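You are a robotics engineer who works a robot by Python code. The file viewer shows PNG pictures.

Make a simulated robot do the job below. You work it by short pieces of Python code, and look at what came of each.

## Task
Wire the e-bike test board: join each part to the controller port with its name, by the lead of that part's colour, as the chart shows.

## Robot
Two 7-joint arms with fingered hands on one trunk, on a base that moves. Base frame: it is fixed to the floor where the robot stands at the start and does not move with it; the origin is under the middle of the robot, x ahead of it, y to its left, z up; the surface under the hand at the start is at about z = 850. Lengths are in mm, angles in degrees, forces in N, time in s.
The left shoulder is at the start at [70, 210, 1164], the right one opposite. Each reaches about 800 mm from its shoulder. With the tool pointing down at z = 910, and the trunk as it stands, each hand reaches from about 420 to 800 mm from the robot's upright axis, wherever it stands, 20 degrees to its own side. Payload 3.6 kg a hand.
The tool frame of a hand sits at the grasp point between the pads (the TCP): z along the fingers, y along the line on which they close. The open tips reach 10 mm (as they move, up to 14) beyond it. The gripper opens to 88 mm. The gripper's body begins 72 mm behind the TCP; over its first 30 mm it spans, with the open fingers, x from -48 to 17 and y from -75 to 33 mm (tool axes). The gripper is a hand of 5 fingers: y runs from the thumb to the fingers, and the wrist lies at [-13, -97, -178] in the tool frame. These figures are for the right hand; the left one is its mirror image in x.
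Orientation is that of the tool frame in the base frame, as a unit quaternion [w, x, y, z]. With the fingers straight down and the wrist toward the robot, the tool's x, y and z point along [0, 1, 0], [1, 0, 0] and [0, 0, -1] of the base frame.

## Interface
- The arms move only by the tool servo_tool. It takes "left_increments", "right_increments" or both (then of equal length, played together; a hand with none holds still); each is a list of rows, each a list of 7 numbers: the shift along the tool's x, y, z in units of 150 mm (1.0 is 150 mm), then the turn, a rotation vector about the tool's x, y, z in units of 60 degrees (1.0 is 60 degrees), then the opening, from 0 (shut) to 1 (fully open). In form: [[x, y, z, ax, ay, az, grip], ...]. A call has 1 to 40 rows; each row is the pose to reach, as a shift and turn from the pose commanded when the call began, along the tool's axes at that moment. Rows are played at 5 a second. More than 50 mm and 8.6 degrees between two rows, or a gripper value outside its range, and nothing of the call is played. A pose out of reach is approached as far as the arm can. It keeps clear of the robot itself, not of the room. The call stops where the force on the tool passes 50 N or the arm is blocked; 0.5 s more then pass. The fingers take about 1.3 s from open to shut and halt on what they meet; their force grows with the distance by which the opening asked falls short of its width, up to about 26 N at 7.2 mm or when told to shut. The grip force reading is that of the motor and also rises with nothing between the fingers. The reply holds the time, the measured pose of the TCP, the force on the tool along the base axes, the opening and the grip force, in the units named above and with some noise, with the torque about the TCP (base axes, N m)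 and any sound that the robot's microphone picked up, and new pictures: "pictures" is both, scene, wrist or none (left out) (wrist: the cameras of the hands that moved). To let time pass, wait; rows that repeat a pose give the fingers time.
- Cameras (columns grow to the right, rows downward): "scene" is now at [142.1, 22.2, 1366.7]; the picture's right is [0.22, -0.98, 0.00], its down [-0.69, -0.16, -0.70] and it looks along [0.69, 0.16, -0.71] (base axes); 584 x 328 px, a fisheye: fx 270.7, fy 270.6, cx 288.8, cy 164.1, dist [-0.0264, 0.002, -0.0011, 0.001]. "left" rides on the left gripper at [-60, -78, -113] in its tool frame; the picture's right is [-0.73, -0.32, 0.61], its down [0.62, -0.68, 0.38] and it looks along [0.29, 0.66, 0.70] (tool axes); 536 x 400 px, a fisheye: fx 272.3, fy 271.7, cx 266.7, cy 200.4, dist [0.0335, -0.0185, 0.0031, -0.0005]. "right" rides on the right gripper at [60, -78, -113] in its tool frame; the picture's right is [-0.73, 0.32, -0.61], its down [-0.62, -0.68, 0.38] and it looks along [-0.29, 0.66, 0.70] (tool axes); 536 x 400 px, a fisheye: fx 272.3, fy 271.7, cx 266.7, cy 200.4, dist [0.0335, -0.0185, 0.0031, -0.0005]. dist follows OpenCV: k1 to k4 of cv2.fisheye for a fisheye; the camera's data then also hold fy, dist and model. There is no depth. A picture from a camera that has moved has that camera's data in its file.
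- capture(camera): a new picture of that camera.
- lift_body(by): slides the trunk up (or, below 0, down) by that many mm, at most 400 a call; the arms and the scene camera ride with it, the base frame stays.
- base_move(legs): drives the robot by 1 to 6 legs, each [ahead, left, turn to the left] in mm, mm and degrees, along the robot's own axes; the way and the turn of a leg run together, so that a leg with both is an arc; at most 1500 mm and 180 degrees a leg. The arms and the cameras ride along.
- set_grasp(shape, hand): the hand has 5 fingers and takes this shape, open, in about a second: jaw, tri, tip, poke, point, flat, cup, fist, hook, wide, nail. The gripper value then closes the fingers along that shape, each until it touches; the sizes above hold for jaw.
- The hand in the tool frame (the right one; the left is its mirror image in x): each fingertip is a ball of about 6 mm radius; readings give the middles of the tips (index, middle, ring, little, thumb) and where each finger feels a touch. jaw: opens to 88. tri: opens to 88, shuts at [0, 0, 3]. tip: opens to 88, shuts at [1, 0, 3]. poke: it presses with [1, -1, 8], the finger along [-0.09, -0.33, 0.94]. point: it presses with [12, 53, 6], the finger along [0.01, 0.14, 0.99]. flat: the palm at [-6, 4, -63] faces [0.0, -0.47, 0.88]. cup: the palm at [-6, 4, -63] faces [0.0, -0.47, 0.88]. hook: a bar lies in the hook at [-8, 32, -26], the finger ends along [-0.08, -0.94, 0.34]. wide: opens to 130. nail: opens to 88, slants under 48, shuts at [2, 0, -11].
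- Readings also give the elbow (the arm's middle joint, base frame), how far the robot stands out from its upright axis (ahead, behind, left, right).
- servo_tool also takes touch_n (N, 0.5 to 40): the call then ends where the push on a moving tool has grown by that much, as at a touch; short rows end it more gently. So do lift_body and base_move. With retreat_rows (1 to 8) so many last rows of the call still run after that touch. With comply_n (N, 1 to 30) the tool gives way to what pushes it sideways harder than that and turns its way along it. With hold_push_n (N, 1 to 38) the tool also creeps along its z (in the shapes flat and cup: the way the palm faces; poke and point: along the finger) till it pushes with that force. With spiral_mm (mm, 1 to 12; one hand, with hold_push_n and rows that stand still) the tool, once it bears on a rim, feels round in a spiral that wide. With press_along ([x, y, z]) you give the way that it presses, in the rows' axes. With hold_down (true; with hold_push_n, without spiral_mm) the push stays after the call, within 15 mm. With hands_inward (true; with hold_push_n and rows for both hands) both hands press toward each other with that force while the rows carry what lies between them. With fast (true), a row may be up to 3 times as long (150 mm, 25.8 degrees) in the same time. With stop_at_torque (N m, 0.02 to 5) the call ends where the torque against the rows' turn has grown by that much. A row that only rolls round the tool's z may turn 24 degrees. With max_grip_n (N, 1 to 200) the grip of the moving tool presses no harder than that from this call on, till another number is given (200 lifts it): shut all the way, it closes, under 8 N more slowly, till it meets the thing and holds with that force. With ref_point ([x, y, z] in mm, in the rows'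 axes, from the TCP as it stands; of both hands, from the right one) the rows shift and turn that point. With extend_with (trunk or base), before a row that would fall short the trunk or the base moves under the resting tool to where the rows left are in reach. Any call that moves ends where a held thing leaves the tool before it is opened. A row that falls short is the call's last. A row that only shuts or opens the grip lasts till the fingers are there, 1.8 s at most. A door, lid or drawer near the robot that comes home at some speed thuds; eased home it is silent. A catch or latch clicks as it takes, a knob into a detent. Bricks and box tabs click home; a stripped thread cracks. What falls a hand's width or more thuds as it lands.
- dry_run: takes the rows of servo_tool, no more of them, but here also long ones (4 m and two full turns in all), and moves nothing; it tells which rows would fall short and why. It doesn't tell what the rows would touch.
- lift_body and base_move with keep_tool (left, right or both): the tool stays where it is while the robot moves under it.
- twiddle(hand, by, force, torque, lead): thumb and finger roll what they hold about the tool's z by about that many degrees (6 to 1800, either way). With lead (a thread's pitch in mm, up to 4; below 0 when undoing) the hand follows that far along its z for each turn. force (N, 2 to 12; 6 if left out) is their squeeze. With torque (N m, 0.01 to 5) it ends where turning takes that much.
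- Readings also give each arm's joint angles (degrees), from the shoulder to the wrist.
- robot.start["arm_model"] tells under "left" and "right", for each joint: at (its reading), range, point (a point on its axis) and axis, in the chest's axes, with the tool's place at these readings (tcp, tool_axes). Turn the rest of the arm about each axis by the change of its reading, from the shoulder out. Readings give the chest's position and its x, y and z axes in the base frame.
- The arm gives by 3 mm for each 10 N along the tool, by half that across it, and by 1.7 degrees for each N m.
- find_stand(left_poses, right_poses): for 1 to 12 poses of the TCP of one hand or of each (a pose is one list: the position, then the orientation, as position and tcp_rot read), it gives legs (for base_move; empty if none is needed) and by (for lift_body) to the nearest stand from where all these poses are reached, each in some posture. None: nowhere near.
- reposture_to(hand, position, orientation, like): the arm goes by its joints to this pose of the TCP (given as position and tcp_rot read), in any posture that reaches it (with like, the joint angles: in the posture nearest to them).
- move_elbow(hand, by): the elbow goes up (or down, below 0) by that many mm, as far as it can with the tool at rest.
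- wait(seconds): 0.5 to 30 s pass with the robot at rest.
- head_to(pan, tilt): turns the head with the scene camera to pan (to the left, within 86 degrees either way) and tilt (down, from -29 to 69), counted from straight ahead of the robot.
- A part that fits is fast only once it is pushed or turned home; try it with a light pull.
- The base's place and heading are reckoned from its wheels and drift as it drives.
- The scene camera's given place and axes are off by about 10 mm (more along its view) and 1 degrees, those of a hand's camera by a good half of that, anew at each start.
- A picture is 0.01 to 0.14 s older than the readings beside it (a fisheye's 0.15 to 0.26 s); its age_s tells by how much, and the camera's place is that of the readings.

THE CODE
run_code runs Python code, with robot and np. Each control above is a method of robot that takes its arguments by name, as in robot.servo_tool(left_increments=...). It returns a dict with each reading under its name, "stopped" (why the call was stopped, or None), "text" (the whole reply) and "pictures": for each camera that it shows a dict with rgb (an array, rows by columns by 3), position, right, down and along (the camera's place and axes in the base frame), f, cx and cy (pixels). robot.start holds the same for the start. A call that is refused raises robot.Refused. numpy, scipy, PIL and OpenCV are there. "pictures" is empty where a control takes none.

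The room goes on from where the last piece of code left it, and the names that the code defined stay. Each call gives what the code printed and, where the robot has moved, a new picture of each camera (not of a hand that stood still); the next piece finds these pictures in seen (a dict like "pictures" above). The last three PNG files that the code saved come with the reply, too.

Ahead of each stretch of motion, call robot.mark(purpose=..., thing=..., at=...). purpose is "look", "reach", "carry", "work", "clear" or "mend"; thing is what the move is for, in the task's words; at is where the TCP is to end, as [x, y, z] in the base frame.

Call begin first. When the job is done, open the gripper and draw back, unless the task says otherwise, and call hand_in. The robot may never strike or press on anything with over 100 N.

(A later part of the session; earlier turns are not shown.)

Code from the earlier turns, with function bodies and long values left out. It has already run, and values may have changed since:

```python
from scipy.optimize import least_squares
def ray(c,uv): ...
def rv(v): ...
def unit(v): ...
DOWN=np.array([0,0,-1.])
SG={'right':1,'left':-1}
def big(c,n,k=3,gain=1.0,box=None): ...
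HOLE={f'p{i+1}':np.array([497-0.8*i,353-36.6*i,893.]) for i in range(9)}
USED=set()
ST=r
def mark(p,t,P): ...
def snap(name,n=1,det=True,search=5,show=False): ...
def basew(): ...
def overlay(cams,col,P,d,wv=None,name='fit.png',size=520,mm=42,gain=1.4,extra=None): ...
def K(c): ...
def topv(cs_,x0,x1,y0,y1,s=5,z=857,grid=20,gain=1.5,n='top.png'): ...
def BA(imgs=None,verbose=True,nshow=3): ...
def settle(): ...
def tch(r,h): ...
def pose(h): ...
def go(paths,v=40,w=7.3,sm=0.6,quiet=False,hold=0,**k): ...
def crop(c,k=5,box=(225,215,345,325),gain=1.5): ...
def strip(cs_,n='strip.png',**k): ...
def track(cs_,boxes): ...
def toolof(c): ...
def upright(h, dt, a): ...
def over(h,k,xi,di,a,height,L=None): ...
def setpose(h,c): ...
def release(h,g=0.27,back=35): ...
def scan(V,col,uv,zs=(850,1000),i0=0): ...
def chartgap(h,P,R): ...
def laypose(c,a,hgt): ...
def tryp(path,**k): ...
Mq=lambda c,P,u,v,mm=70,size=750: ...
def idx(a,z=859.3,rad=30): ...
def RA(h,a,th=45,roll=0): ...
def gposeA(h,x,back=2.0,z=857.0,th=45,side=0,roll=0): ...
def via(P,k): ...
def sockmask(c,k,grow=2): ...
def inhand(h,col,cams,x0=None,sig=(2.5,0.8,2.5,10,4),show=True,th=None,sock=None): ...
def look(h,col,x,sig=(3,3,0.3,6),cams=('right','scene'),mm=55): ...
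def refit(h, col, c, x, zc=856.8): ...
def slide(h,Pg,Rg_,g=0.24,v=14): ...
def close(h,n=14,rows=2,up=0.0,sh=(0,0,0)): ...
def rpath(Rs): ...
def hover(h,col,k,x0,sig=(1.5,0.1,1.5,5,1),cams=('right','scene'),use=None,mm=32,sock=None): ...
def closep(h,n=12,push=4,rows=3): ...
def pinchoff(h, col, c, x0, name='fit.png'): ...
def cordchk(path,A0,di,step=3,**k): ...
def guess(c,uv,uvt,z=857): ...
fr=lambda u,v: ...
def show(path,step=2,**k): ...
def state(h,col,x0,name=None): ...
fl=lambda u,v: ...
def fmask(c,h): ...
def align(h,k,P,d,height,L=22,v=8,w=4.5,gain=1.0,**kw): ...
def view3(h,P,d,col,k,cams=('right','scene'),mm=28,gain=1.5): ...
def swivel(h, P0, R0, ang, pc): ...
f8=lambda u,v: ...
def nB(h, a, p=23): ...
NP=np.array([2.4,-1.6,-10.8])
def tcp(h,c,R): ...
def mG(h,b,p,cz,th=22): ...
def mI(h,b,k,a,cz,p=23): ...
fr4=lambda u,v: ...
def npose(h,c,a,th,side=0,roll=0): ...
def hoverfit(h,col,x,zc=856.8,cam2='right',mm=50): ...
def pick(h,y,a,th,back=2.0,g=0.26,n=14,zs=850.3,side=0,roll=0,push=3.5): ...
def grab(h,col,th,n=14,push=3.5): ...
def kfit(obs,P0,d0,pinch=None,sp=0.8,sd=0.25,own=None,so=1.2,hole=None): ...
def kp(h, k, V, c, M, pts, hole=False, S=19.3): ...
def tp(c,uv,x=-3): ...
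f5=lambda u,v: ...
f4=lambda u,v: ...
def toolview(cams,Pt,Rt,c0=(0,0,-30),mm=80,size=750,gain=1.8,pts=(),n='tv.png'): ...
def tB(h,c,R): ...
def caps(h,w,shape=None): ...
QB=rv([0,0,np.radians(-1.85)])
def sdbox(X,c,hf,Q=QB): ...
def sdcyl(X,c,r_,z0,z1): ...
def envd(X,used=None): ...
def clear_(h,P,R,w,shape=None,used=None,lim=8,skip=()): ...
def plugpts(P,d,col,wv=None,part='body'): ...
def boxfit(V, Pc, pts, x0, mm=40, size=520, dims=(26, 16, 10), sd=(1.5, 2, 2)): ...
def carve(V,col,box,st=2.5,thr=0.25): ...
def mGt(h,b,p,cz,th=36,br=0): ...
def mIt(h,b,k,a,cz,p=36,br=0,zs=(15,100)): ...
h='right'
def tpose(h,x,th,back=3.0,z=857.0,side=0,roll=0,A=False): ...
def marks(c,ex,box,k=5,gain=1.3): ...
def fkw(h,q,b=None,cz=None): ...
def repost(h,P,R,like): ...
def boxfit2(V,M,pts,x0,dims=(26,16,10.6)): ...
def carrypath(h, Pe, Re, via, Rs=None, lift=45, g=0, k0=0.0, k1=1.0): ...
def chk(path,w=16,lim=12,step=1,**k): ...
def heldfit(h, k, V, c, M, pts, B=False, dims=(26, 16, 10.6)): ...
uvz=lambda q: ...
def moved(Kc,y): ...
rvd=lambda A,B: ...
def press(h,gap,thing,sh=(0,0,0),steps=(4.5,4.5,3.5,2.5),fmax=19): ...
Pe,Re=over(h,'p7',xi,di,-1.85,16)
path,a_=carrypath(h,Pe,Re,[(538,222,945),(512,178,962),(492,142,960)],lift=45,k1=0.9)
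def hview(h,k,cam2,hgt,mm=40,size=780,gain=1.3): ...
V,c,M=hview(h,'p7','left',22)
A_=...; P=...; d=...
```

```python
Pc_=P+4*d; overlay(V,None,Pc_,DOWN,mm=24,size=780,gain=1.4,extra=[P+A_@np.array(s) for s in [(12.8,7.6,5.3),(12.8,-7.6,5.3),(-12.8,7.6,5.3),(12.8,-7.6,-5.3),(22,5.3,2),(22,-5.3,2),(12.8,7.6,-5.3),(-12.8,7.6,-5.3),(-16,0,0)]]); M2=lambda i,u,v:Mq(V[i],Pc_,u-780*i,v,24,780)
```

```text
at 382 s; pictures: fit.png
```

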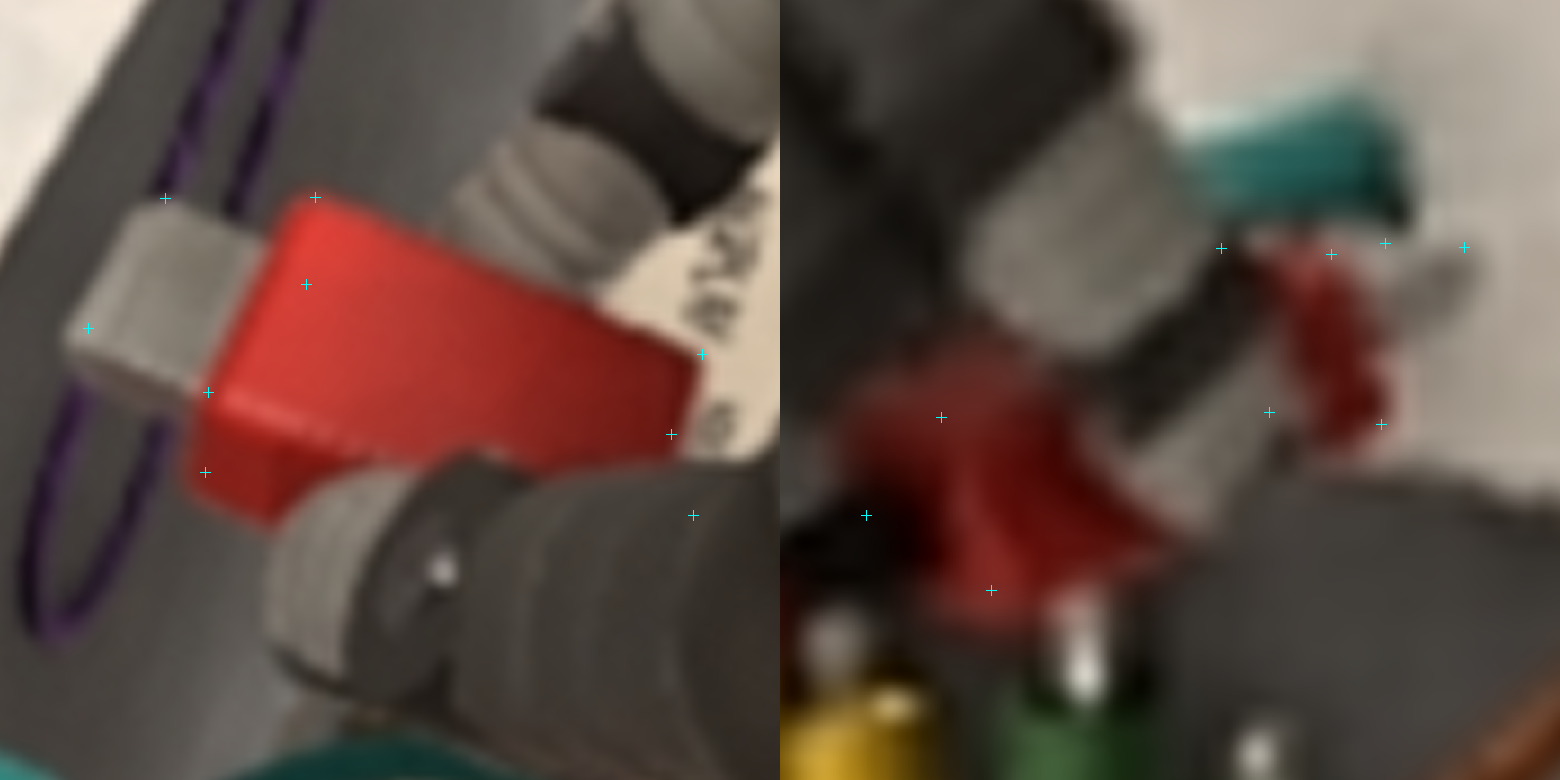

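```python
a_,l_,t=13.6,8,5.8
P,d,yaw,A_=heldfit(h,'p7',V,c,M2,[(0,(a_,l_,t),300,182),(0,(a_,-l_,t),200,395),(0,(-a_,l_,t),708,352),(0,(a_,-l_,-t),185,490),(0,(23,5.5,2),143,195),(0,(23,-5.5,2),62,335),(1,(18,0,0),1430,290),(1,(-16.5,0,0),860,520),(1,(a_,l_,-t),1392,445),(1,(-a_,l_,-t),985,625)])
FLATS=(8,5.8)
overlay(V,'red',P,d,wv=A_[:,1],mm=26,size=600,gain=1.3)
```

```text
centre [ 1.42  0.91 39.49] dir [-0.13  0.05 -0.99] tip [-1.38  1.91 17.7 ] yaw off 2.8 res 4.0 cam [-0.33  0.45 -0.11] pitch 32 side 3 in tool [0.74 0.03 4.86]
at 382 s; pictures: fit.png
```

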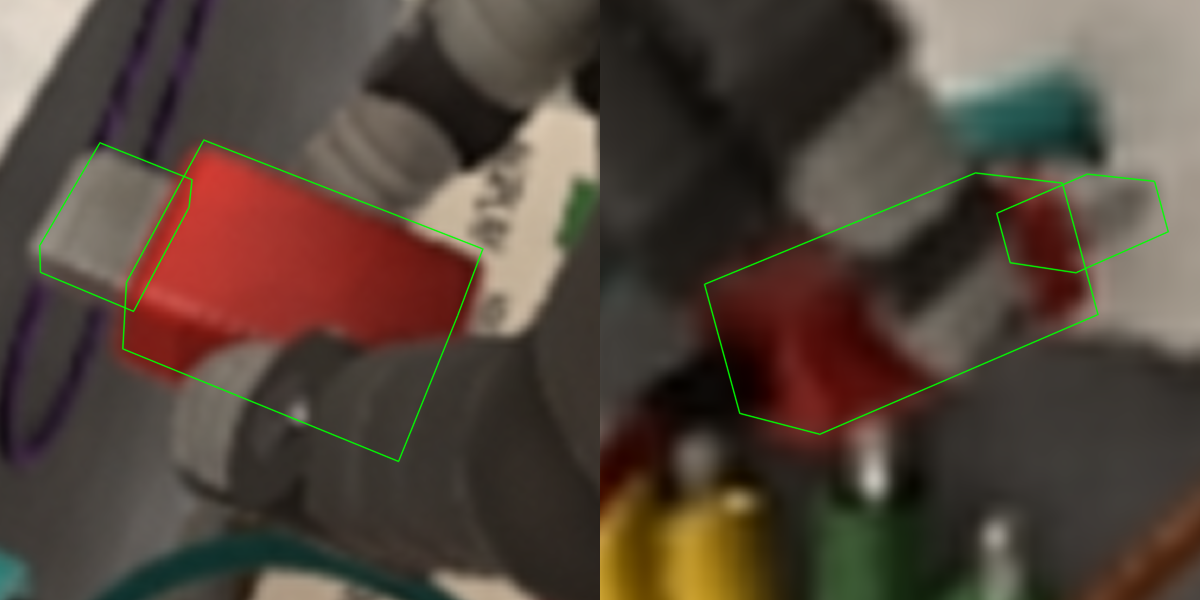

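```python
def align(h,k,P,d,height,L=22,v=8,w=4.5,gain=1.0,yaw=0,**kw):
    P0,R0=pose(h); ax=np.cross(d,DOWN); Q_=rv([0,0,-np.radians(yaw)])@rv(unit(ax)*np.arcsin(np.linalg.norm(ax))*gain)
    d1=Q_@d; C1=HOLE[k]+[0,0,height]-L*d1; P1=C1+Q_@(P0-P); R1=Q_@R0; mark('carry',k+' plug over its hole',P1) if False else None
    r=go({h:[(P1,R1,0)]},v=v,w=w,quiet=True,**kw); print('  ',r['stopped'],'F',r[h+'_force'],'gf',r[h+'_grasp_force']); return C1,d1
dP=pose(h)[0]-toolof(c)[0]; print(dP)
P,d=align(h,'p7',P+0.5*dP,unit([-0.135,0.03,-0.99]),3,L=22.5,yaw=1.5); settle()
V,c,M=hview(h,'p7','left',16,mm=26)
```

```text
[ 0.   -1.2  -1.32]
   None F [0.5, 0.3, 0.1] gf 7.7
[486.67 132.46 927.63] [486.57 133.65 925.13] [] 8
at 387 s; pictures: scene, right, fit.png
```

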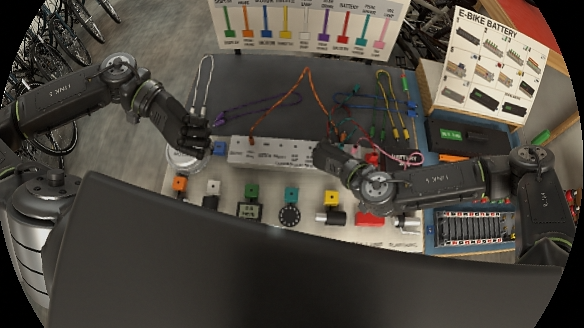

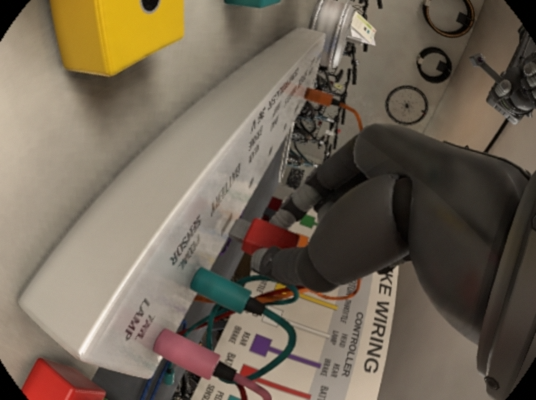

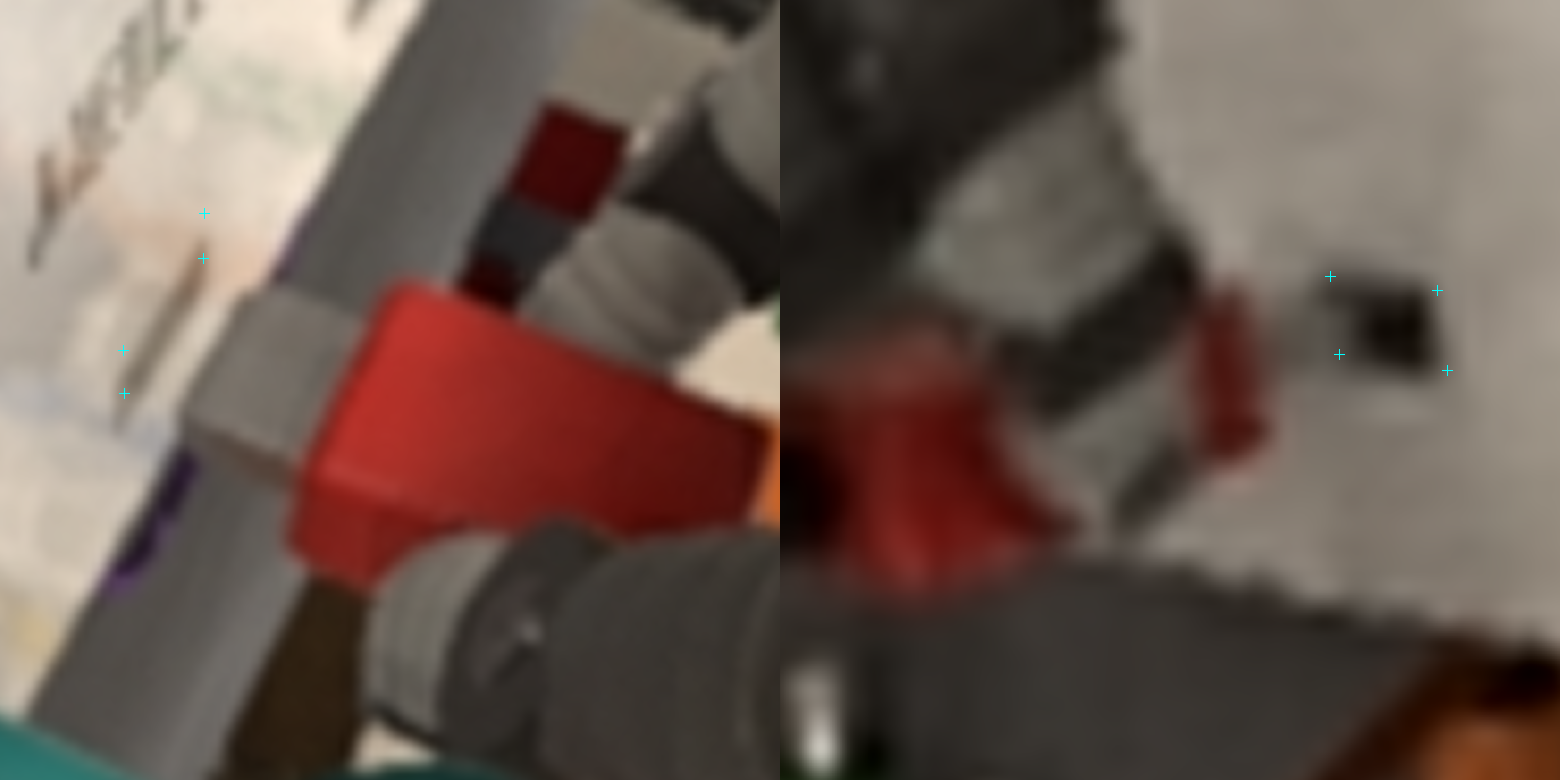

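```python
def heldfit(h,k,V,c,M,pts,slot=None,B=False):
    Pt,Rt=toolof(c); T=[t for t in ST[h+'_touch'] if t is not None]; yc=(np.mean([ST[h+'_fingertips'][0][1],ST[h+'_fingertips'][4][1]])+np.mean([T[0][1],T[-1][1]]))/2
    l0=unit(Rt[:,1]-(Rt[:,1]@DOWN)*DOWN); u0=np.cross(DOWN,l0); u0*=-np.sign(u0@Rt[:,2]); A0=np.array([DOWN,l0,u0]).T; dP=0.5*(pose(h)[0]-Pt)*(len(c['obs'])<3)
    def res(y):
        A_=rv(np.radians(y[3:6]))@A0; dl=y[6:9]; o=[(dl-dP)/1.0,y[3:6]/15,[((y[:3]-dl-Pt)@Rt[:,1]-yc)/0.4]]
        for i,s,u,v in pts:
            X=y[:3]+A_@np.array(s,float); r=ray(V[i],M(i,u,v))[0]; w=X-V[i]['position']-(dl if i==0 else 0); o.append((w-(w@r)*r)/(0.35 if i==0 else 0.6))
        if slot is not None: r=ray(V[0],M(0,*slot))[0]; w=HOLE[k]-[0,0,0.6]-V[0]['position']-dl; o.append((w-(w@r)*r)/0.25)
        if not B: o.append([(A_[:,0]@Rt[:,1])/0.05])
        return np.concatenate(o)
    s=least_squares(res,np.r_[Pt+Rt@[0,0,3],np.zeros(6)]); y=s.x; A_=rv(np.radians(y[3:6]))@A0; d=A_[:,0]; dt=Rt.T@d
    yaw=(np.degrees(np.arctan2(A_[1,1],A_[0,1]))+1.85)%180-90
    print('centre',y[:3]-HOLE[k],'dir',d,'tip',y[:3]+22.5*d-HOLE[k],'yaw off %.1f'%yaw,'res %.1f'%np.abs(s.fun[7:]).max(),'cam',y[6:9],'pitch %.0f side %.0f'%(np.degrees(np.arctan2(dt[2],abs(dt[0]))),np.degrees(np.arcsin(dt[1]))),'in tool',Rt.T@(y[:3]-y[6:9]-Pt))
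    return y[:3],d,yaw,A_
P,d,yaw,A_=heldfit(h,'p7',V,c,M,[(0,(a_,l_,t),400,272),(0,(a_,-l_,t),300,465),(0,(-a_,l_,t),775,425),(0,(a_,-l_,-t),283,548),(0,(23,5.5,2),250,283),(0,(23,-5.5,2),178,412),(1,(18,0,0),1308,338),(1,(a_,l_,-t),1272,450),(1,(-a_,l_,-t),905,600)],slot=(160,336))
```

```text
centre [-0.04 -0.58 26.32] dir [-0.04  0.   -1.  ] tip [-0.84 -0.48  3.83] yaw off 2.3 res 3.9 cam [-1.38  1.86 -0.75] pitch 30 side 2 in tool [0.34 0.61 5.8 ]
at 387 s; pictures: none, as the robot has not moved
```

```python
sn=press(h,3.8,'red plug into the BATTERY port',sh=(0.6,0.4,0))
V,c,M=view3(h,HOLE['p7']+[0,0,13],DOWN,'red','p7',cams=('left',),mm=35)
```

```text
step 0 [486.8 136.  919.1] F [1.3 2.3 3.2] gf 17.9 w 14.9  
  step 1 [486.4 135.  915.9] F [0.1 0.7 6.5] gf 18.1 w 14.4  
  step 2 [487.2 135.  911.8] F [-1.8  0.3  9.1] gf 18.4 w 14.8 SNAP 
   w 14.6 gf 18.1 tips [-0.1, 12.8, 2.8] [1.2, -12.1, 2.3] touch [[-0.5, 10.8, 3.4], None, None, None, [1.7, -7.6, 2.2]]
holes [0, 7]
at 393 s; pictures: scene, right, fit.png
```

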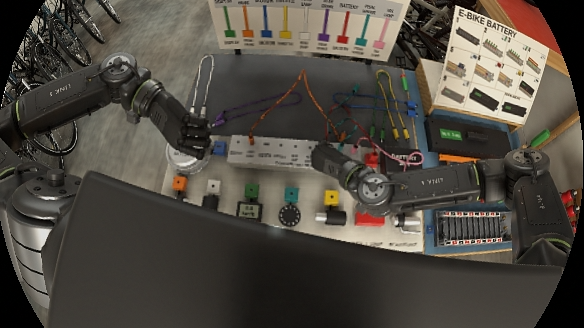

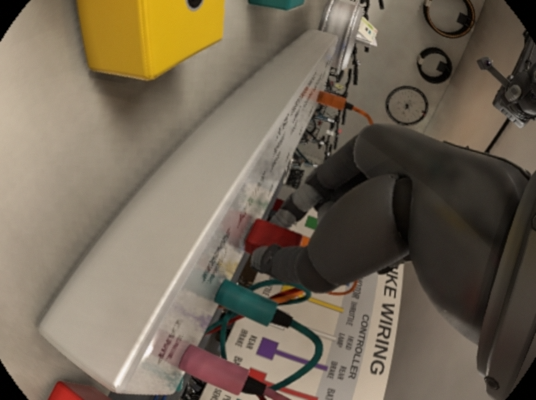

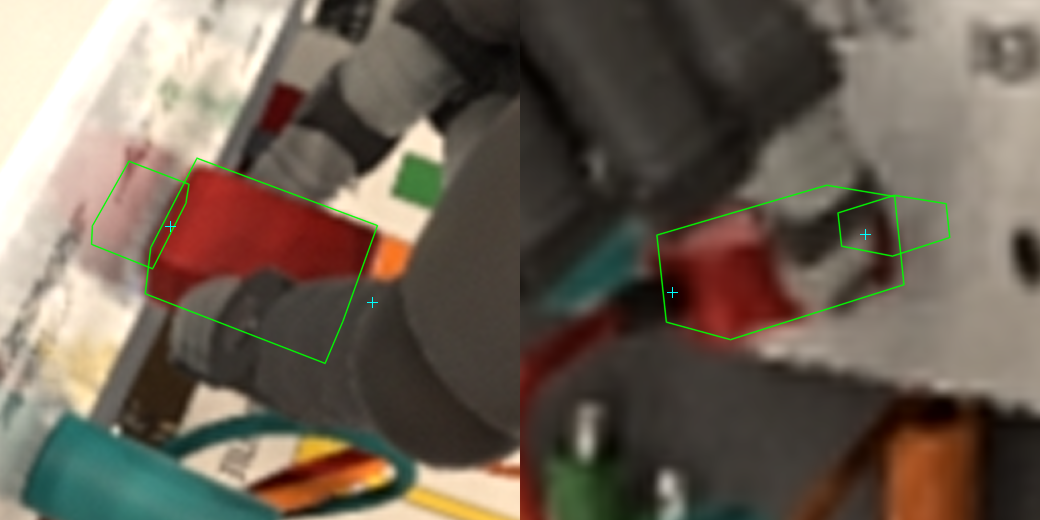

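```python
USED.add('p7')
cS=snap('scene',8); cL=snap('left',6); BA(verbose=False)
topv([cS],500,820,-200,420,s=2.4,grid=50,n='top.png',gain=1.6)
big(cL,'l.png',k=5,gain=1.6,box=(300,240,536,400))
```

```text
at 393 s; pictures: top.png, l.png
```

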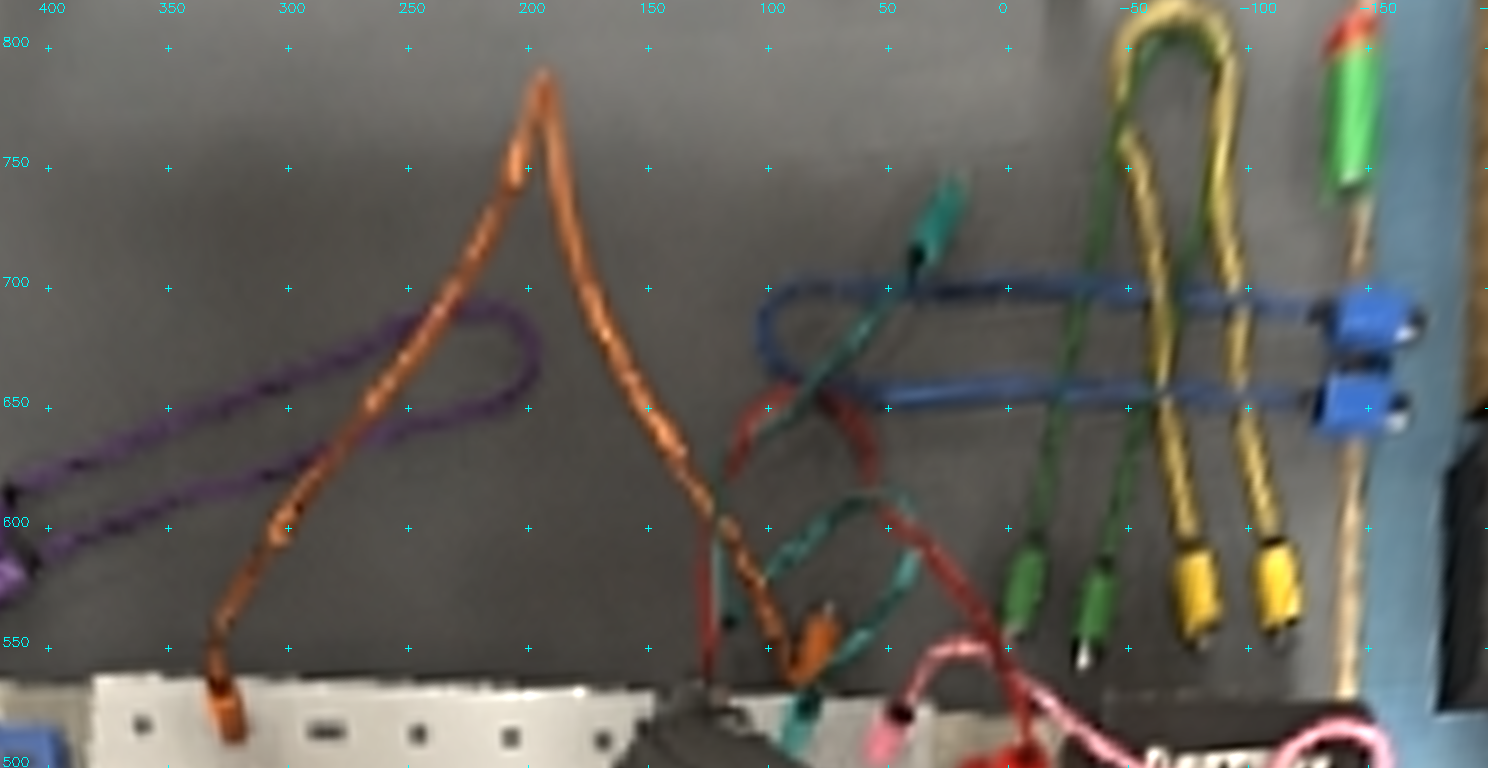

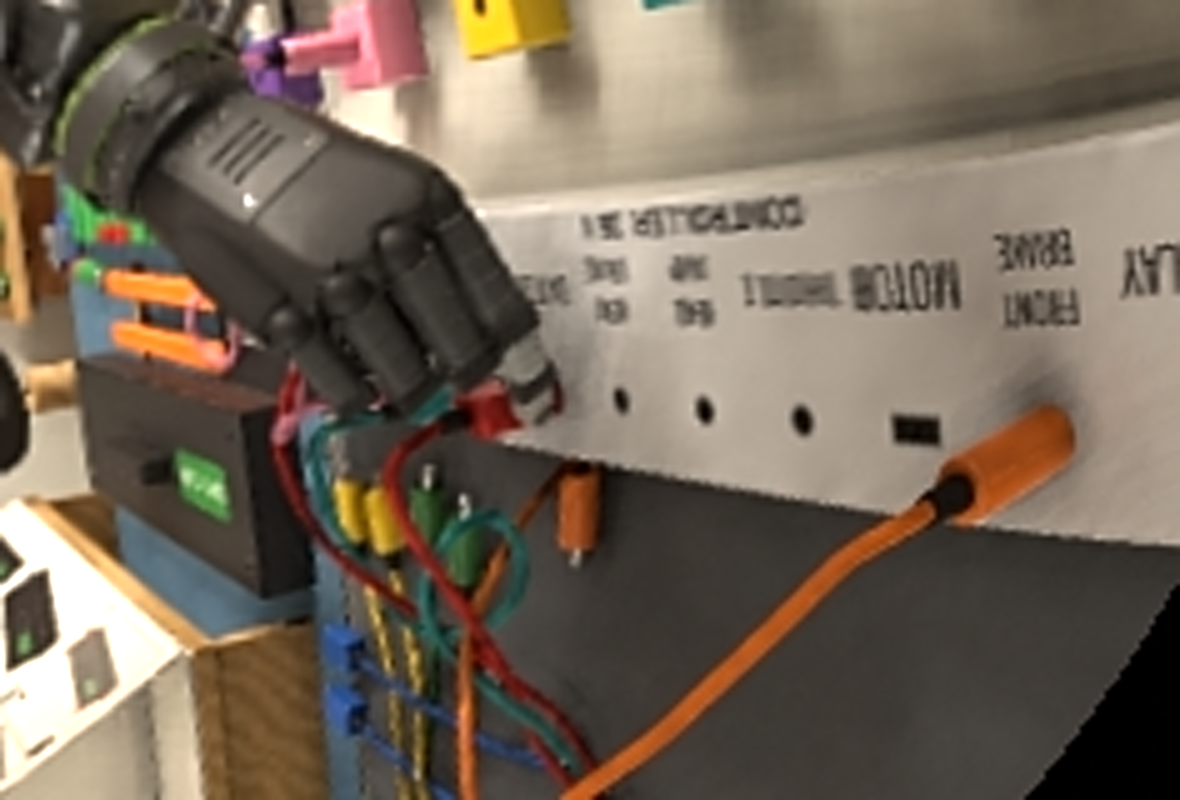

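```python
r=release(h,g=0.235,back=28)
P0,R0=pose(h); Pa=P0-R0[:,2]*26
Rn=rv([0,0,np.radians(-22)])@swivel(h,P0,R0,14,np.zeros(3))[1]
path={h:[(Pa,R0,0.24),(Pa+[2,0,45],R0,0.27),(Pa+[32,-25,115],Rn,0.27)]}
chk(path,w=23,step=2,v=30)
mark('clear','seated red plug',path[h][-1][0]); r=go(path,v=30); settle()
cR=snap('right',4); cS=snap('scene',8); cL=snap('left',6); BA(verbose=False); big(cR,'r.png',k=2.8,gain=1.3)
```

```text
w 19.8 gf 0.2 tips [0.8, 15.3, 2.7] [1.1, -15.5, 2.7] touch None
   F [-0.6, -0.1, -0.4] None
[475 136 922] m 29 chart 475 [(4.1, 'plug_p7', 'idx1'), (8.4, 'plug_p8', 'th1')]
[469 134 970] m 19 chart 484 []
[ 485  122 1011] m 14 chart 472 []
[ 497  112 1039] m 13 chart 457 []
[ 497  111 1041] m 13 chart 456 []
9 rows every row is in reach
t 395.8 stopped: None | base [73.5, 200.3, -10.6] chest z 1317.9
  >> right joints allow a turn about the tool's z of [20.0, -150.0]
  right [ 497.68  111.43 1040.82] F [-0.5, 0.1, -1.0] w 24.5 gf 0.0 q [  80   33 -111  133    9  -69   32]
at 396 s; pictures: scene, right, r.png
```

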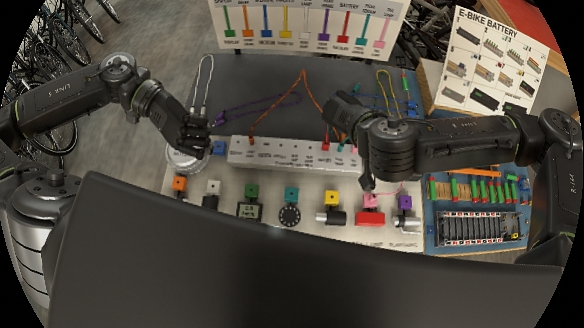

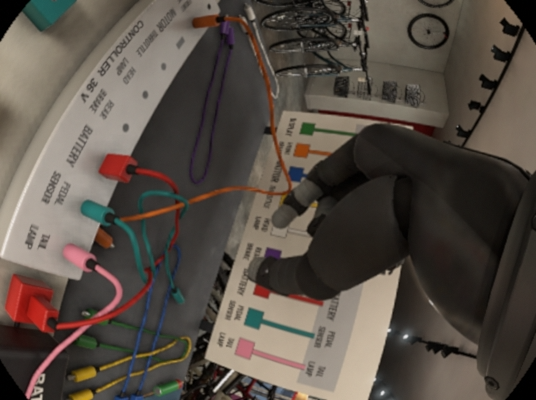

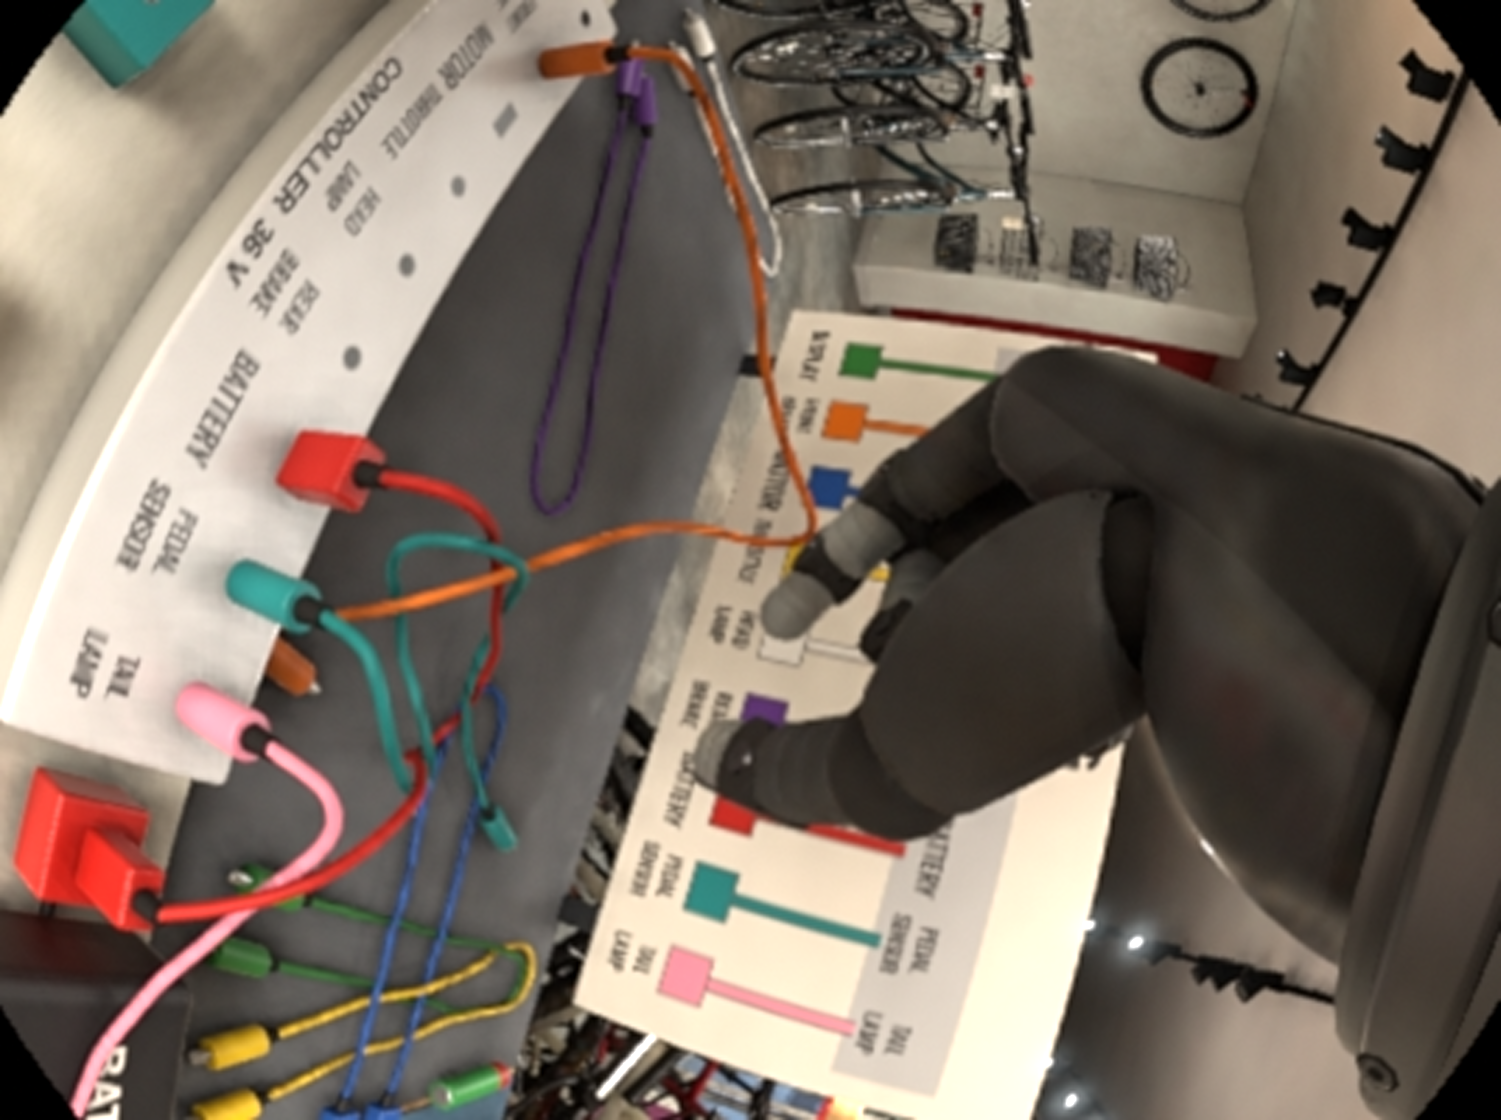

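```python
V=[K(cR),K(cL),K(cS)]
Pc_=np.array([585,95,885.]); overlay(V[:2],None,Pc_,DOWN,mm=95,size=780,gain=1.6); M=lambda i,u,v:Mq(V[i],Pc_,u-780*i,v,95,780)
for col,box in (('orange',((500,800),(60,330),(851,1000))),('teal',((500,760),(0,160),(851,980))),('red',((480,700),(-10,160),(851,980)))):
    X=carve(V[:2]+([V[2]] if col=='orange' else []),col,box,st=2.5)
    print(col,len(X))
    from scipy.cluster.vq import kmeans2
    cen=[]; Y=X.copy()
    while len(Y):
        p=Y[Y[:,0].argmin()]; k=np.linalg.norm(Y-p,axis=1)<16; cen.append((Y[k].mean(0),k.sum())); Y=Y[~k]
    print(' '.join('%s:%d'%(np.round(p).astype(int),n) for p,n in cen if n>=5))
```

```text
orange 4335
[505 103 931]:92 [503 120 975]:45 [501 132 910]:90 [503 132 891]:38 [506 127 978]:11 [505 137 951]:90 [500 141 920]:14 [502 138 874]:13 [509 139 898]:43 [505 307 956]:112 [502 315 901]:126 [502 315 919]:96 [500 319 932]:22 [501 324 906]:12 [510 110 942]:86 [505 115 955]:9 [509  61 902]:23 [514 275 995]:39 [509  86 914]:14 [512  89 896]:6 [517 296 966]:90 [521 112 937]:52 [523 118 942]:65 [520 134 890]:119 [522 138 948]:63 [524 279 990]:49 [525 289 972]:37 [525 267 994]:11 [528 134 882]:10 [534 272 981]:90 [532 283 972]:56 [536  84 871]:166 [533 117 933]:50 [537 106 894]:58 [532 138 941]:13 [537 151 992]:92 [544  77 867]:229 [547  84 857]:136 [543  83 880]:18 [544 113 909]:106 [542 272 978]:30 [548 106 879]:66 [546 154 989]:31 [549 164 997]:54 [543 263 981]:13 [554  74 856]:104 [555  82 865]:58 [556 160 993]:52 [560  82 855]:89 [555 105 871]:21 [564 171 996]:73 [563  73 858]:39 [569 146 941]:107 [568  74 852]:5 [571 174 997]:6 [577 144 932]:42 [580 156 946]:124 [586 164 952]:53 [588 142 913]:75 [592 152 921]:40 [592 159 945]:26 [600 140 902]:82 [604 152 912]:113 [605 159 917]:24 [611 144 889]:208 [614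 137 875]:144 [612 153 903]:45 [619 140 887]:41 [620 134 865]:71 [622 138 879]:5
teal 1869
[506  82 952]:87 [506  92 954]:14 [506 126 968]:22 [520  72 946]:50 [520  84 950]:17 [525 128 923]:105 [531 112 917]:51 [532 134 941]:13 [536  94 906]:128 [536 126 908]:61 [539  96 918]:27 [544  83 911]:32 [545  76 949]:23 [549  96 891]:41 [549 132 943]:33 [546 137 916]:39 [550 112 900]:12 [555  70 948]:31 [552 138 925]:13 [559  81 918]:40 [558 128 938]:31 [563  91 890]:76 [561 103 898]:30 [563 105 930]:44 [566  67 911]:51 [562  66 945]:6 [569  11 925]:19 [570  95 924]:44 [574  79 889]:75 [575  77 914]:39 [570  93 898]:20 [572 104 922]:9 [576  58 907]:41 [579 135 924]:50 [579   8 920]:5 [583  68 908]:43 [581  68 887]:10 [587  57 899]:23 [589 109 911]:33 [589 137 916]:31 [597 100 904]:56 [598 140 909]:17 [601 111 901]:29 [604  68 913]:19 [604  95 898]:15 [609  67 888]:41 [611 107 892]:37 [616  49 876]:10 [621  66 877]:40 [623  98 883]:7 [633  49 863]:19 [633  66 867]:26 [643  45 855]:14
red 11552
[487  -6 874]:154 [486  -4 917]:133 [486  -1 888]:311 [485   7 903]:177 [486  10 925]:148 [488  11 879]:162 [486  17 894]:219 [485  17 913]:49 [489  20 933]:115 [487  27 887]:77 [483  45 964]:80 [482  58 967]:17 [485  63 907]:206 [486  64 923]:164 [486  62 945]:100 [485  85 933]:18 [483 128 941]:26 [485 127 975]:38 [487 134 950]:16 [489 133 905]:333 [490 136 922]:241 [492 138 936]:40 [493  56 953]:44 [495 142 903]:107 [495  16 875]:82 [497  30 941]:151 [500  44 949]:82 [500  84 918]:8 [498  -2 876]:254 [498   3 914]:175 [498  17 925]:59 [497  60 911]:16 [500 115 975]:47 [498 130 895]:47 [498 137 947]:54 [498 139 915]:96 [498  -8 860]:26 [501  -1 893]:118 [499   7 896]:23 [502  62 884]:150 [501   9 885]:9 [504  51 949]:26 [501 128 913]:26 [506 138 952]:30 [504  -9 906]:8 [508  57 873]:217 [506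  84 910]:19 [510  37 943]:123 [511  74 961]:46 [510  11 855]:126 [514  28 936]:5 [511  58 897]:170 [510 113 969]:30 [518  -8 876]:25 [515  48 951]:71 [515  57 860]:182 [515 104 968]:40 [518  -5 854]:79 [518  56 912]:85 [519  60 954]:53 [516  60 878]:73 [518  51 877]:19 [520  85 960]:46 [520 138 948]:42 [516 142 897]:71 [524  71 951]:42 [524  -6 867]:45 [523  40 941]:54 [521  51 867]:22 [525 108 961]:56 [529  -2 884]:161 [528  52 945]:96 [531  98 957]:39 [533  50 910]:70 [529  -9 857]:9 [534  -8 876]:53 [537   8 893]:81 [534  81 948]:49 [534 139 941]:40 [537  61 942]:78 [540  -4 884]:57 [539  44 935]:42 [538 110 951]:76 [539  60 851]:6 [546  19 896]:89 [543  94 947]:21 [549   5 886]:112 [547  42 903]:78 [547  55 933]:94 [547  80 937]:51 [547 117 942]:39 [548 137 933]:33 [552  -5 878]:11 [555  42 923]:47 [555  66 928]:72 [550 101 942]:5 [559  18 890]:168 [558  35 896]:90 [560  52 922]:75 [564   4 882]:75 [563  39 892]:18 [560  80 927]:29 [565 130 925]:68 [566  36 912]:70 [566  64 918]:39 [569  25 886]:142 [574  10 880]:126 [571  47 912]:77 [578   0 872]:45 [575 131 918]:51 [576 121 919]:23 [578  33 902]:61 [584  21 876]:163 [589   6 869]:156 [583  23 895]:5 [586 129 911]:69 [590 138 906]:23 [593  66 894]:62 [596  -1 861]:101 [593  80 901]:6 [598  16 868]:102 [600 132 900]:70 [605  -4 854]:57 [605   8 863]:75 [604  61 884]:66 [609  28 874]:103 [605  76 889]:7 [608  42 882]:10 [610 117 900]:68 [614   7 857]:149 [613 132 893]:70 [617  19 865]:113 [617  61 874]:67 [623  79 882]:25 [620 104 892]:62 [621  32 867]:47 [623   4 853]:34 [624 117 891]:104 [626  14 856]:95 [628 126 886]:10 [630  59 863]:52 [632  23 855]:88 [631  86 880]:65 [633 104 884]:66 [636  74 871]:26 [637  10 851]:11 [636 116 880]:12 [642  56 856]:90 [645  44 861]:48 [646  77 864]:96 [641  94 877]:17 [650  27 853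]:21 [652  38 854]:79 [656  51 853]:30 [656  74 855]:38
at 396 s; pictures: fit.png
```

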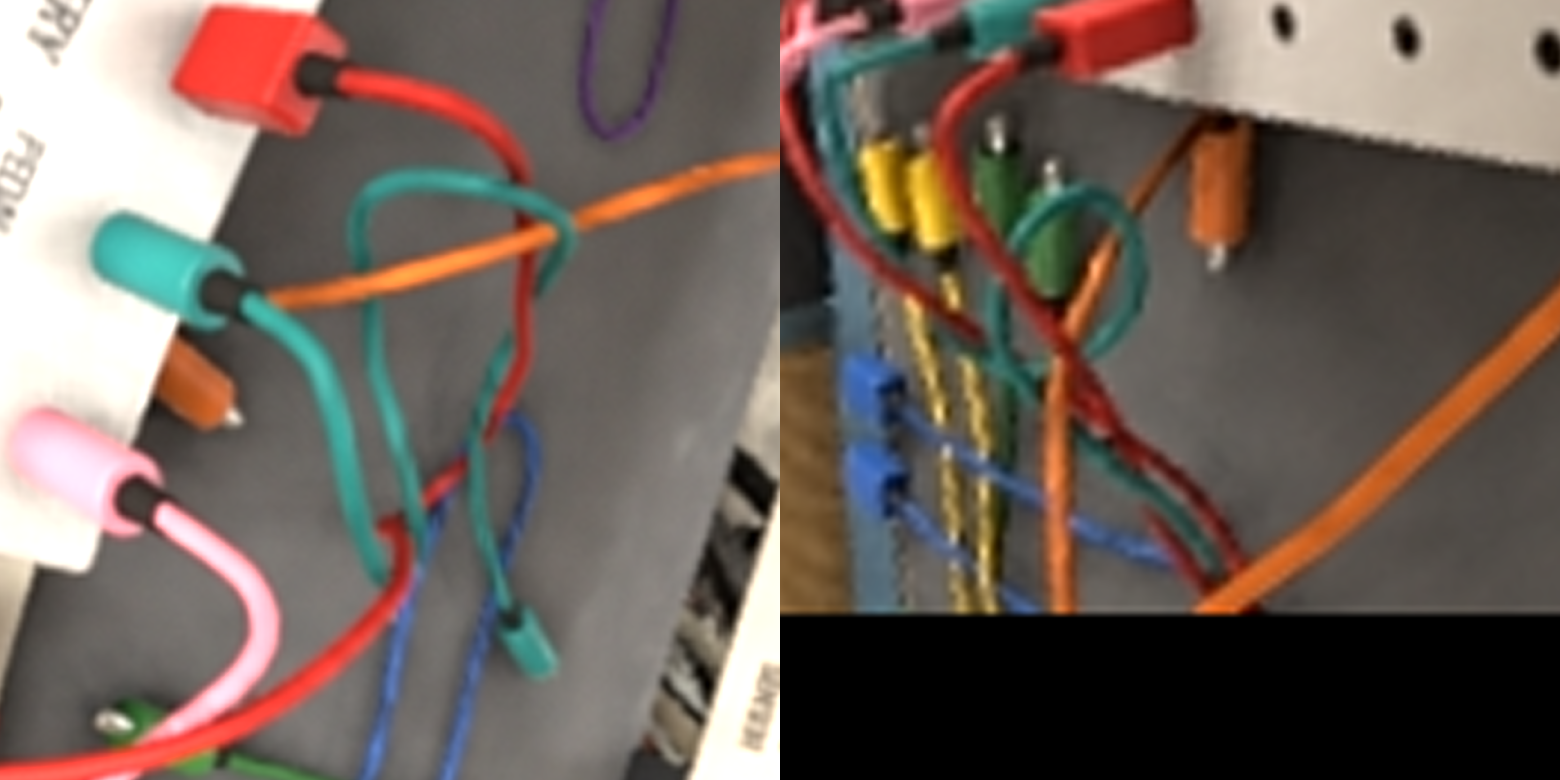

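```python
PARTS={'orange':(-48,24,34,890),'white':(-46,20,19,898),'green':(-50,22,29,880),'teal':(-48,25,25,872),'yellow':(-46,16,36,891),'pink':(-44,15,33,885),'purple':(-48,24,34,890)}
def envd(X,used=None):
    used=USED if used is None else used; D={}
    D['mat']=np.where(X[:,0]>255,X[:,2]-850.3,99); D['board']=sdbox(X,[398,205,855],[125,360,5.5]); D['ctrl']=sdbox(X,[473.5,207,878],[37.5,163,19]); D['batt']=sdbox(X,[468,-76,882],[37,57,23])
    D['motor']=sdcyl(X,(465,480),55,860,915); D['shaft']=sdcyl(X,(465,480),5,860,935)
    for k,P in HOLE.items():
        if not(k[0]=='p' and len(k)==2): D['S'+k]=sdbox(X,[P[0],P[1],872.5],[15,15,12.3])
        if k in used: D['plug_'+k]=np.minimum(sdcyl(X,P,6.7,P[2],P[2]+27) if k not in('p3','p7','red','blue') else sdbox(X,P+[0,0,13],[6,8,14]),sdcyl(X,P,3,P[2],P[2]+36))
    for k,(dx,hx,hy,top) in PARTS.items(): D['part_'+k]=sdbox(X,[HOLE[k][0]+dx,HOLE[k][1]+1.5,(860+top)/2],[hx,hy,(top-860)/2])
    return D
def dtool(h,p,A=False): return np.array([SG[h]*np.cos(np.radians(p))*(-1 if A else 1),0,np.sin(np.radians(p))])
def inspose(h,k,a,p,A=False,shape='nail',up=16):
    R=upright(h,dtool(h,p,A),a); pc=NP*[SG[h],1,1] if shape=='nail' else np.array([0,-.5,3.]); return HOLE[k]+[0,0,up]-R@pc,R
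def okrange(h,k,p,A,used,shape='nail',w=19,lim=1.5):
    ok=[]
    for a in range(-180,180,5):
        P,R=inspose(h,k,a,p,A,shape); c_=clear_(h,P,R,w,shape,used-{k},lim=lim); ok.append(not c_)
    ok=np.array(ok); A_=np.arange(-180,180,5); out=[]; i=0
    while i<72:
        if ok[i]:
            j=i
            while j<71 and ok[j+1]: j+=1
            out.append((int(A_[i]),int(A_[j]))); i=j
        i+=1
    return out
ALL=set(HOLE)
for k in ('orange','white','green','teal','yellow','purple','p1','p4','p5','p6'):
    print(k)
    for hh in ('left','right'):
        for A,p in ((False,21),(True,45),(True,52)):
            print('   ',hh,'A' if A else 'B',p,'all seated',okrange(hh,k,p,A,ALL),' now',okrange(hh,k,p,A,USED))
for k in ('p3','blue'):
    for hh in ('left','right'):
        for A,p in ((False,32),(False,40),(True,45),(True,52)):
            print(k,hh,'A' if A else 'B',p,[(a,clear_(hh,*inspose(hh,k,a,p,A,'tip',17),19,'tip',ALL-{k},lim=4)[:2]) for a in (-2,178)])
```

```text
orange
    left B 21 all seated [(-60, 40)]  now [(-60, 40)]
    left A 45 all seated []  now []
    left A 52 all seated [(-60, -50)]  now [(-60, -50)]
    right B 21 all seated [(-65, 15), (40, 40)]  now [(-65, 15), (40, 40)]
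    right A 45 all seated []  now []
    right A 52 all seated []  now []
white
    left B 21 all seated [(-5, 20), (135, 135)]  now [(-5, 20), (135, 135)]
    left A 45 all seated [(-180, -170), (130, 165), (175, 175)]  now [(-180, -170), (130, 165), (175, 175)]
    left A 52 all seated [(-180, -160), (130, 175)]  now [(-180, -160), (130, 175)]
    right B 21 all seated [(-25, 5)]  now [(-25, 5)]
    right A 45 all seated [(130, 130), (140, 170)]  now [(130, 130), (140, 170)]
    right A 52 all seated [(130, 170)]  now [(130, 170)]
green
    left B 21 all seated [(-60, -55), (-20, 80), (120, 135)]  now [(-60, -55), (-20, 80), (120, 135)]
    left A 45 all seated [(-135, -100), (-90, -25), (65, 80), (95, 165)]  now [(-135, -25), (65, 165)]
    left A 52 all seated [(-180, -175), (-150, 175)]  now [(-180, -175), (-150, 175)]
    right B 21 all seated [(-125, -125), (-85, 15), (50, 60)]  now [(-125, -125), (-85, 15), (50, 70)]
    right A 45 all seated [(-170, -95), (-85, -70), (25, 85), (95, 130)]  now [(-170, -70), (25, 130)]
    right A 52 all seated [(-180, 150), (170, 175)]  now [(-180, 150), (170, 175)]
teal
    left B 21 all seated [(-65, -55), (-15, 85), (120, 135)]  now [(-75, -55), (-15, 85), (120, 135)]
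    left A 45 all seated [(-135, -100), (-85, 165)]  now [(-135, 165)]
    left A 52 all seated [(-180, -175), (-150, 175)]  now [(-180, -175), (-150, 175)]
    right B 21 all seated [(-140, -120), (-85, 20), (50, 60)]  now [(-140, -120), (-85, 20), (50, 70)]
    right A 45 all seated [(-170, -95), (-85, 130)]  now [(-170, 130)]
    right A 52 all seated [(-180, 150), (170, 175)]  now [(-180, 150), (170, 175)]
yellow
    left B 21 all seated [(-65, -55), (-45, -40), (-20, 85), (120, 140)]  now [(-75, -55), (-45, -40), (-20, 85), (120, 140)]
    left A 45 all seated [(-135, -100), (-90, -60), (90, 165)]  now [(-135, -60), (90, 165)]
    left A 52 all seated [(-180, -175), (-150, -50), (85, 175)]  now [(-180, -175), (-150, -50), (85, 175)]
    right B 21 all seated [(-140, -120), (-85, 20), (55, 60)]  now [(-140, -120), (-110, -110), (-85, 20), (55, 60)]
    right A 45 all seated [(-170, -95), (55, 85), (95, 130)]  now [(-170, -95), (55, 85), (95, 130)]
    right A 52 all seated [(-180, -90), (45, 150), (170, 175)]  now [(-180, -90), (45, 150), (170, 175)]
purple
    left B 21 all seated [(-65, -55), (-25, 120)]  now [(-65, -55), (-25, 120)]
    left A 45 all seated [(-120, -100), (-90, -65), (100, 150)]  now [(-120, -100), (-90, -65), (100, 150)]
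    left A 52 all seated [(-145, -50), (90, 175)]  now [(-145, -50), (90, 175)]
    right B 21 all seated [(-125, -120), (-90, 110)]  now [(-125, -120), (-90, 110)]
    right A 45 all seated [(-150, -105), (60, 115)]  now [(-150, -105), (60, 115)]
    right A 52 all seated [(-175, -95), (45, 140)]  now [(-175, -95), (45, 140)]
p1
    left B 21 all seated [(-80, -75)]  now [(-160, -75), (65, 85)]
    left A 45 all seated [(-160, -100), (-30, -25)]  now [(-160, -75), (-45, -25)]
    left A 52 all seated [(-160, -95), (-30, -25)]  now [(-160, -25)]
    right B 21 all seated [(-165, -160)]  now [(-165, -140), (-75, -70), (-35, -30), (70, 115)]
    right A 45 all seated [(-160, -135), (-60, -60), (110, 125)]  now [(-160, -110), (-75, -60), (110, 125)]
    right A 52 all seated [(-160, -135), (-60, -50), (110, 135)]  now [(-160, -50), (110, 135)]
p4
    left B 21 all seated []  now [(-180, -135), (-25, -10), (25, 35), (60, 75), (85, 85), (140, 175)]
    left A 45 all seated [(-130, -115)]  now [(-180, -115), (145, 175)]
    left A 52 all seated [(-135, -115)]  now [(-180, -100), (135, 175)]
    right B 21 all seated []  now [(-180, -150), (-45, -35), (-5, 5), (20, 20), (70, 175)]
    right A 45 all seated [(110, 125)]  now [(-180, -150), (110, 175)]
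    right A 52 all seated [(110, 135)]  now [(-180, -140), (95, 175)]
p5
    left B 21 all seated []  now [(-180, -75), (-25, -20), (5, 20), (155, 175)]
    left A 45 all seated [(-130, -115)]  now [(-180, -115), (145, 175)]
    left A 52 all seated [(-135, -110)]  now [(-180, -100), (135, 175)]
    right B 21 all seated []  now [(-180, -140), (-90, -90), (-60, -50), (-20, -20), (20, 20), (135, 175)]
    right A 45 all seated [(110, 125)]  now [(-180, -150), (110, 175)]
    right A 52 all seated [(110, 135)]  now [(-180, -140), (95, 175)]
p6
    left B 21 all seated []  now [(-160, -75), (-25, -25)]
    left A 45 all seated [(-130, -115)]  now [(-155, -115)]
    left A 52 all seated [(-135, -110)]  now [(-155, -100)]
    right B 21 all seated []  now [(-160, -140), (-90, -90), (-75, -65), (-35, -35)]
    right A 45 all seated [(110, 125)]  now [(-155, -150), (110, 125)]
    right A 52 all seated [(110, 135)]  now [(-155, -140), (110, 135)]
p3 left B 32 [(-2, [(3.3, 'plug_p2', 'th2')]), (178, [(3.3, 'plug_p4', 'th2')])]
p3 left B 40 [(-2, [(2.4, 'plug_p2', 'th2')]), (178, [(2.5, 'plug_p4', 'th2')])]
p3 left A 45 [(-2, [(0.4, 'plug_p4', 'th2'), (1.4, 'plug_p2', 'idx2')]), (178, [(0.4, 'plug_p2', 'th2'), (1.5, 'plug_p4', 'idx2')])]
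p3 left A 52 [(-2, [(-0.1, 'plug_p4', 'th2'), (1.1, 'plug_p2', 'idx2')]), (178, [(-0.2, 'plug_p2', 'th2'), (1.1, 'plug_p4', 'idx2')])]
p3 right B 32 [(-2, [(-3.3, 'plug_teal', 'cam'), (3.5, 'plug_p4', 'th2')]), (178, [(3.4, 'plug_p2', 'th2')])]
p3 right B 40 [(-2, [(2.6, 'plug_p4', 'th2')]), (178, [(2.6, 'plug_p2', 'th2')])]
p3 right A 45 [(-2, [(0.2, 'plug_p2', 'th2'), (1.6, 'plug_p4', 'idx2')]), (178, [(0.3, 'plug_p4', 'th2'), (1.5, 'plug_p2', 'idx2')])]
p3 right A 52 [(-2, [(-0.3, 'plug_p2', 'th2'), (1.2, 'plug_p4', 'idx2')]), (178, [(-0.2, 'plug_p4', 'th2'), (1.2, 'plug_p2', 'idx2')])]
blue left B 32 [(-2, [(-12.1, 'motor', 'th2')]), (178, [(3.9, 'motor', 'idx1')])]
blue left B 40 [(-2, [(-10.8, 'motor', 'th2')]), (178, [(3.9, 'motor', 'idx1')])]
blue left A 45 [(-2, [(-6.4, 'motor', 'mid')]), (178, [(-0.7, 'motor', 'th2')])]
blue left A 52 [(-2, [(-5.5, 'motor', 'ring')]), (178, [(-1.6, 'motor', 'th2')])]
blue right B 32 [(-2, [(-12.2, 'motor', 'idx2')]), (178, [(2.1, 'motor', 'th2')])]
blue right B 40 [(-2, [(-10.5, 'motor', 'idx2')]), (178, [(1.5, 'motor', 'th2')])]
blue right A 45 [(-2, [(-8.7, 'motor', 'th2')]), (178, [(0.5, 'motor', 'idx2')])]
blue right A 52 [(-2, [(-7.6, 'motor', 'th2')]), (178, [(-0.2, 'motor', 'idx2')])]
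at 396 s; pictures: none, as the robot has not moved
```

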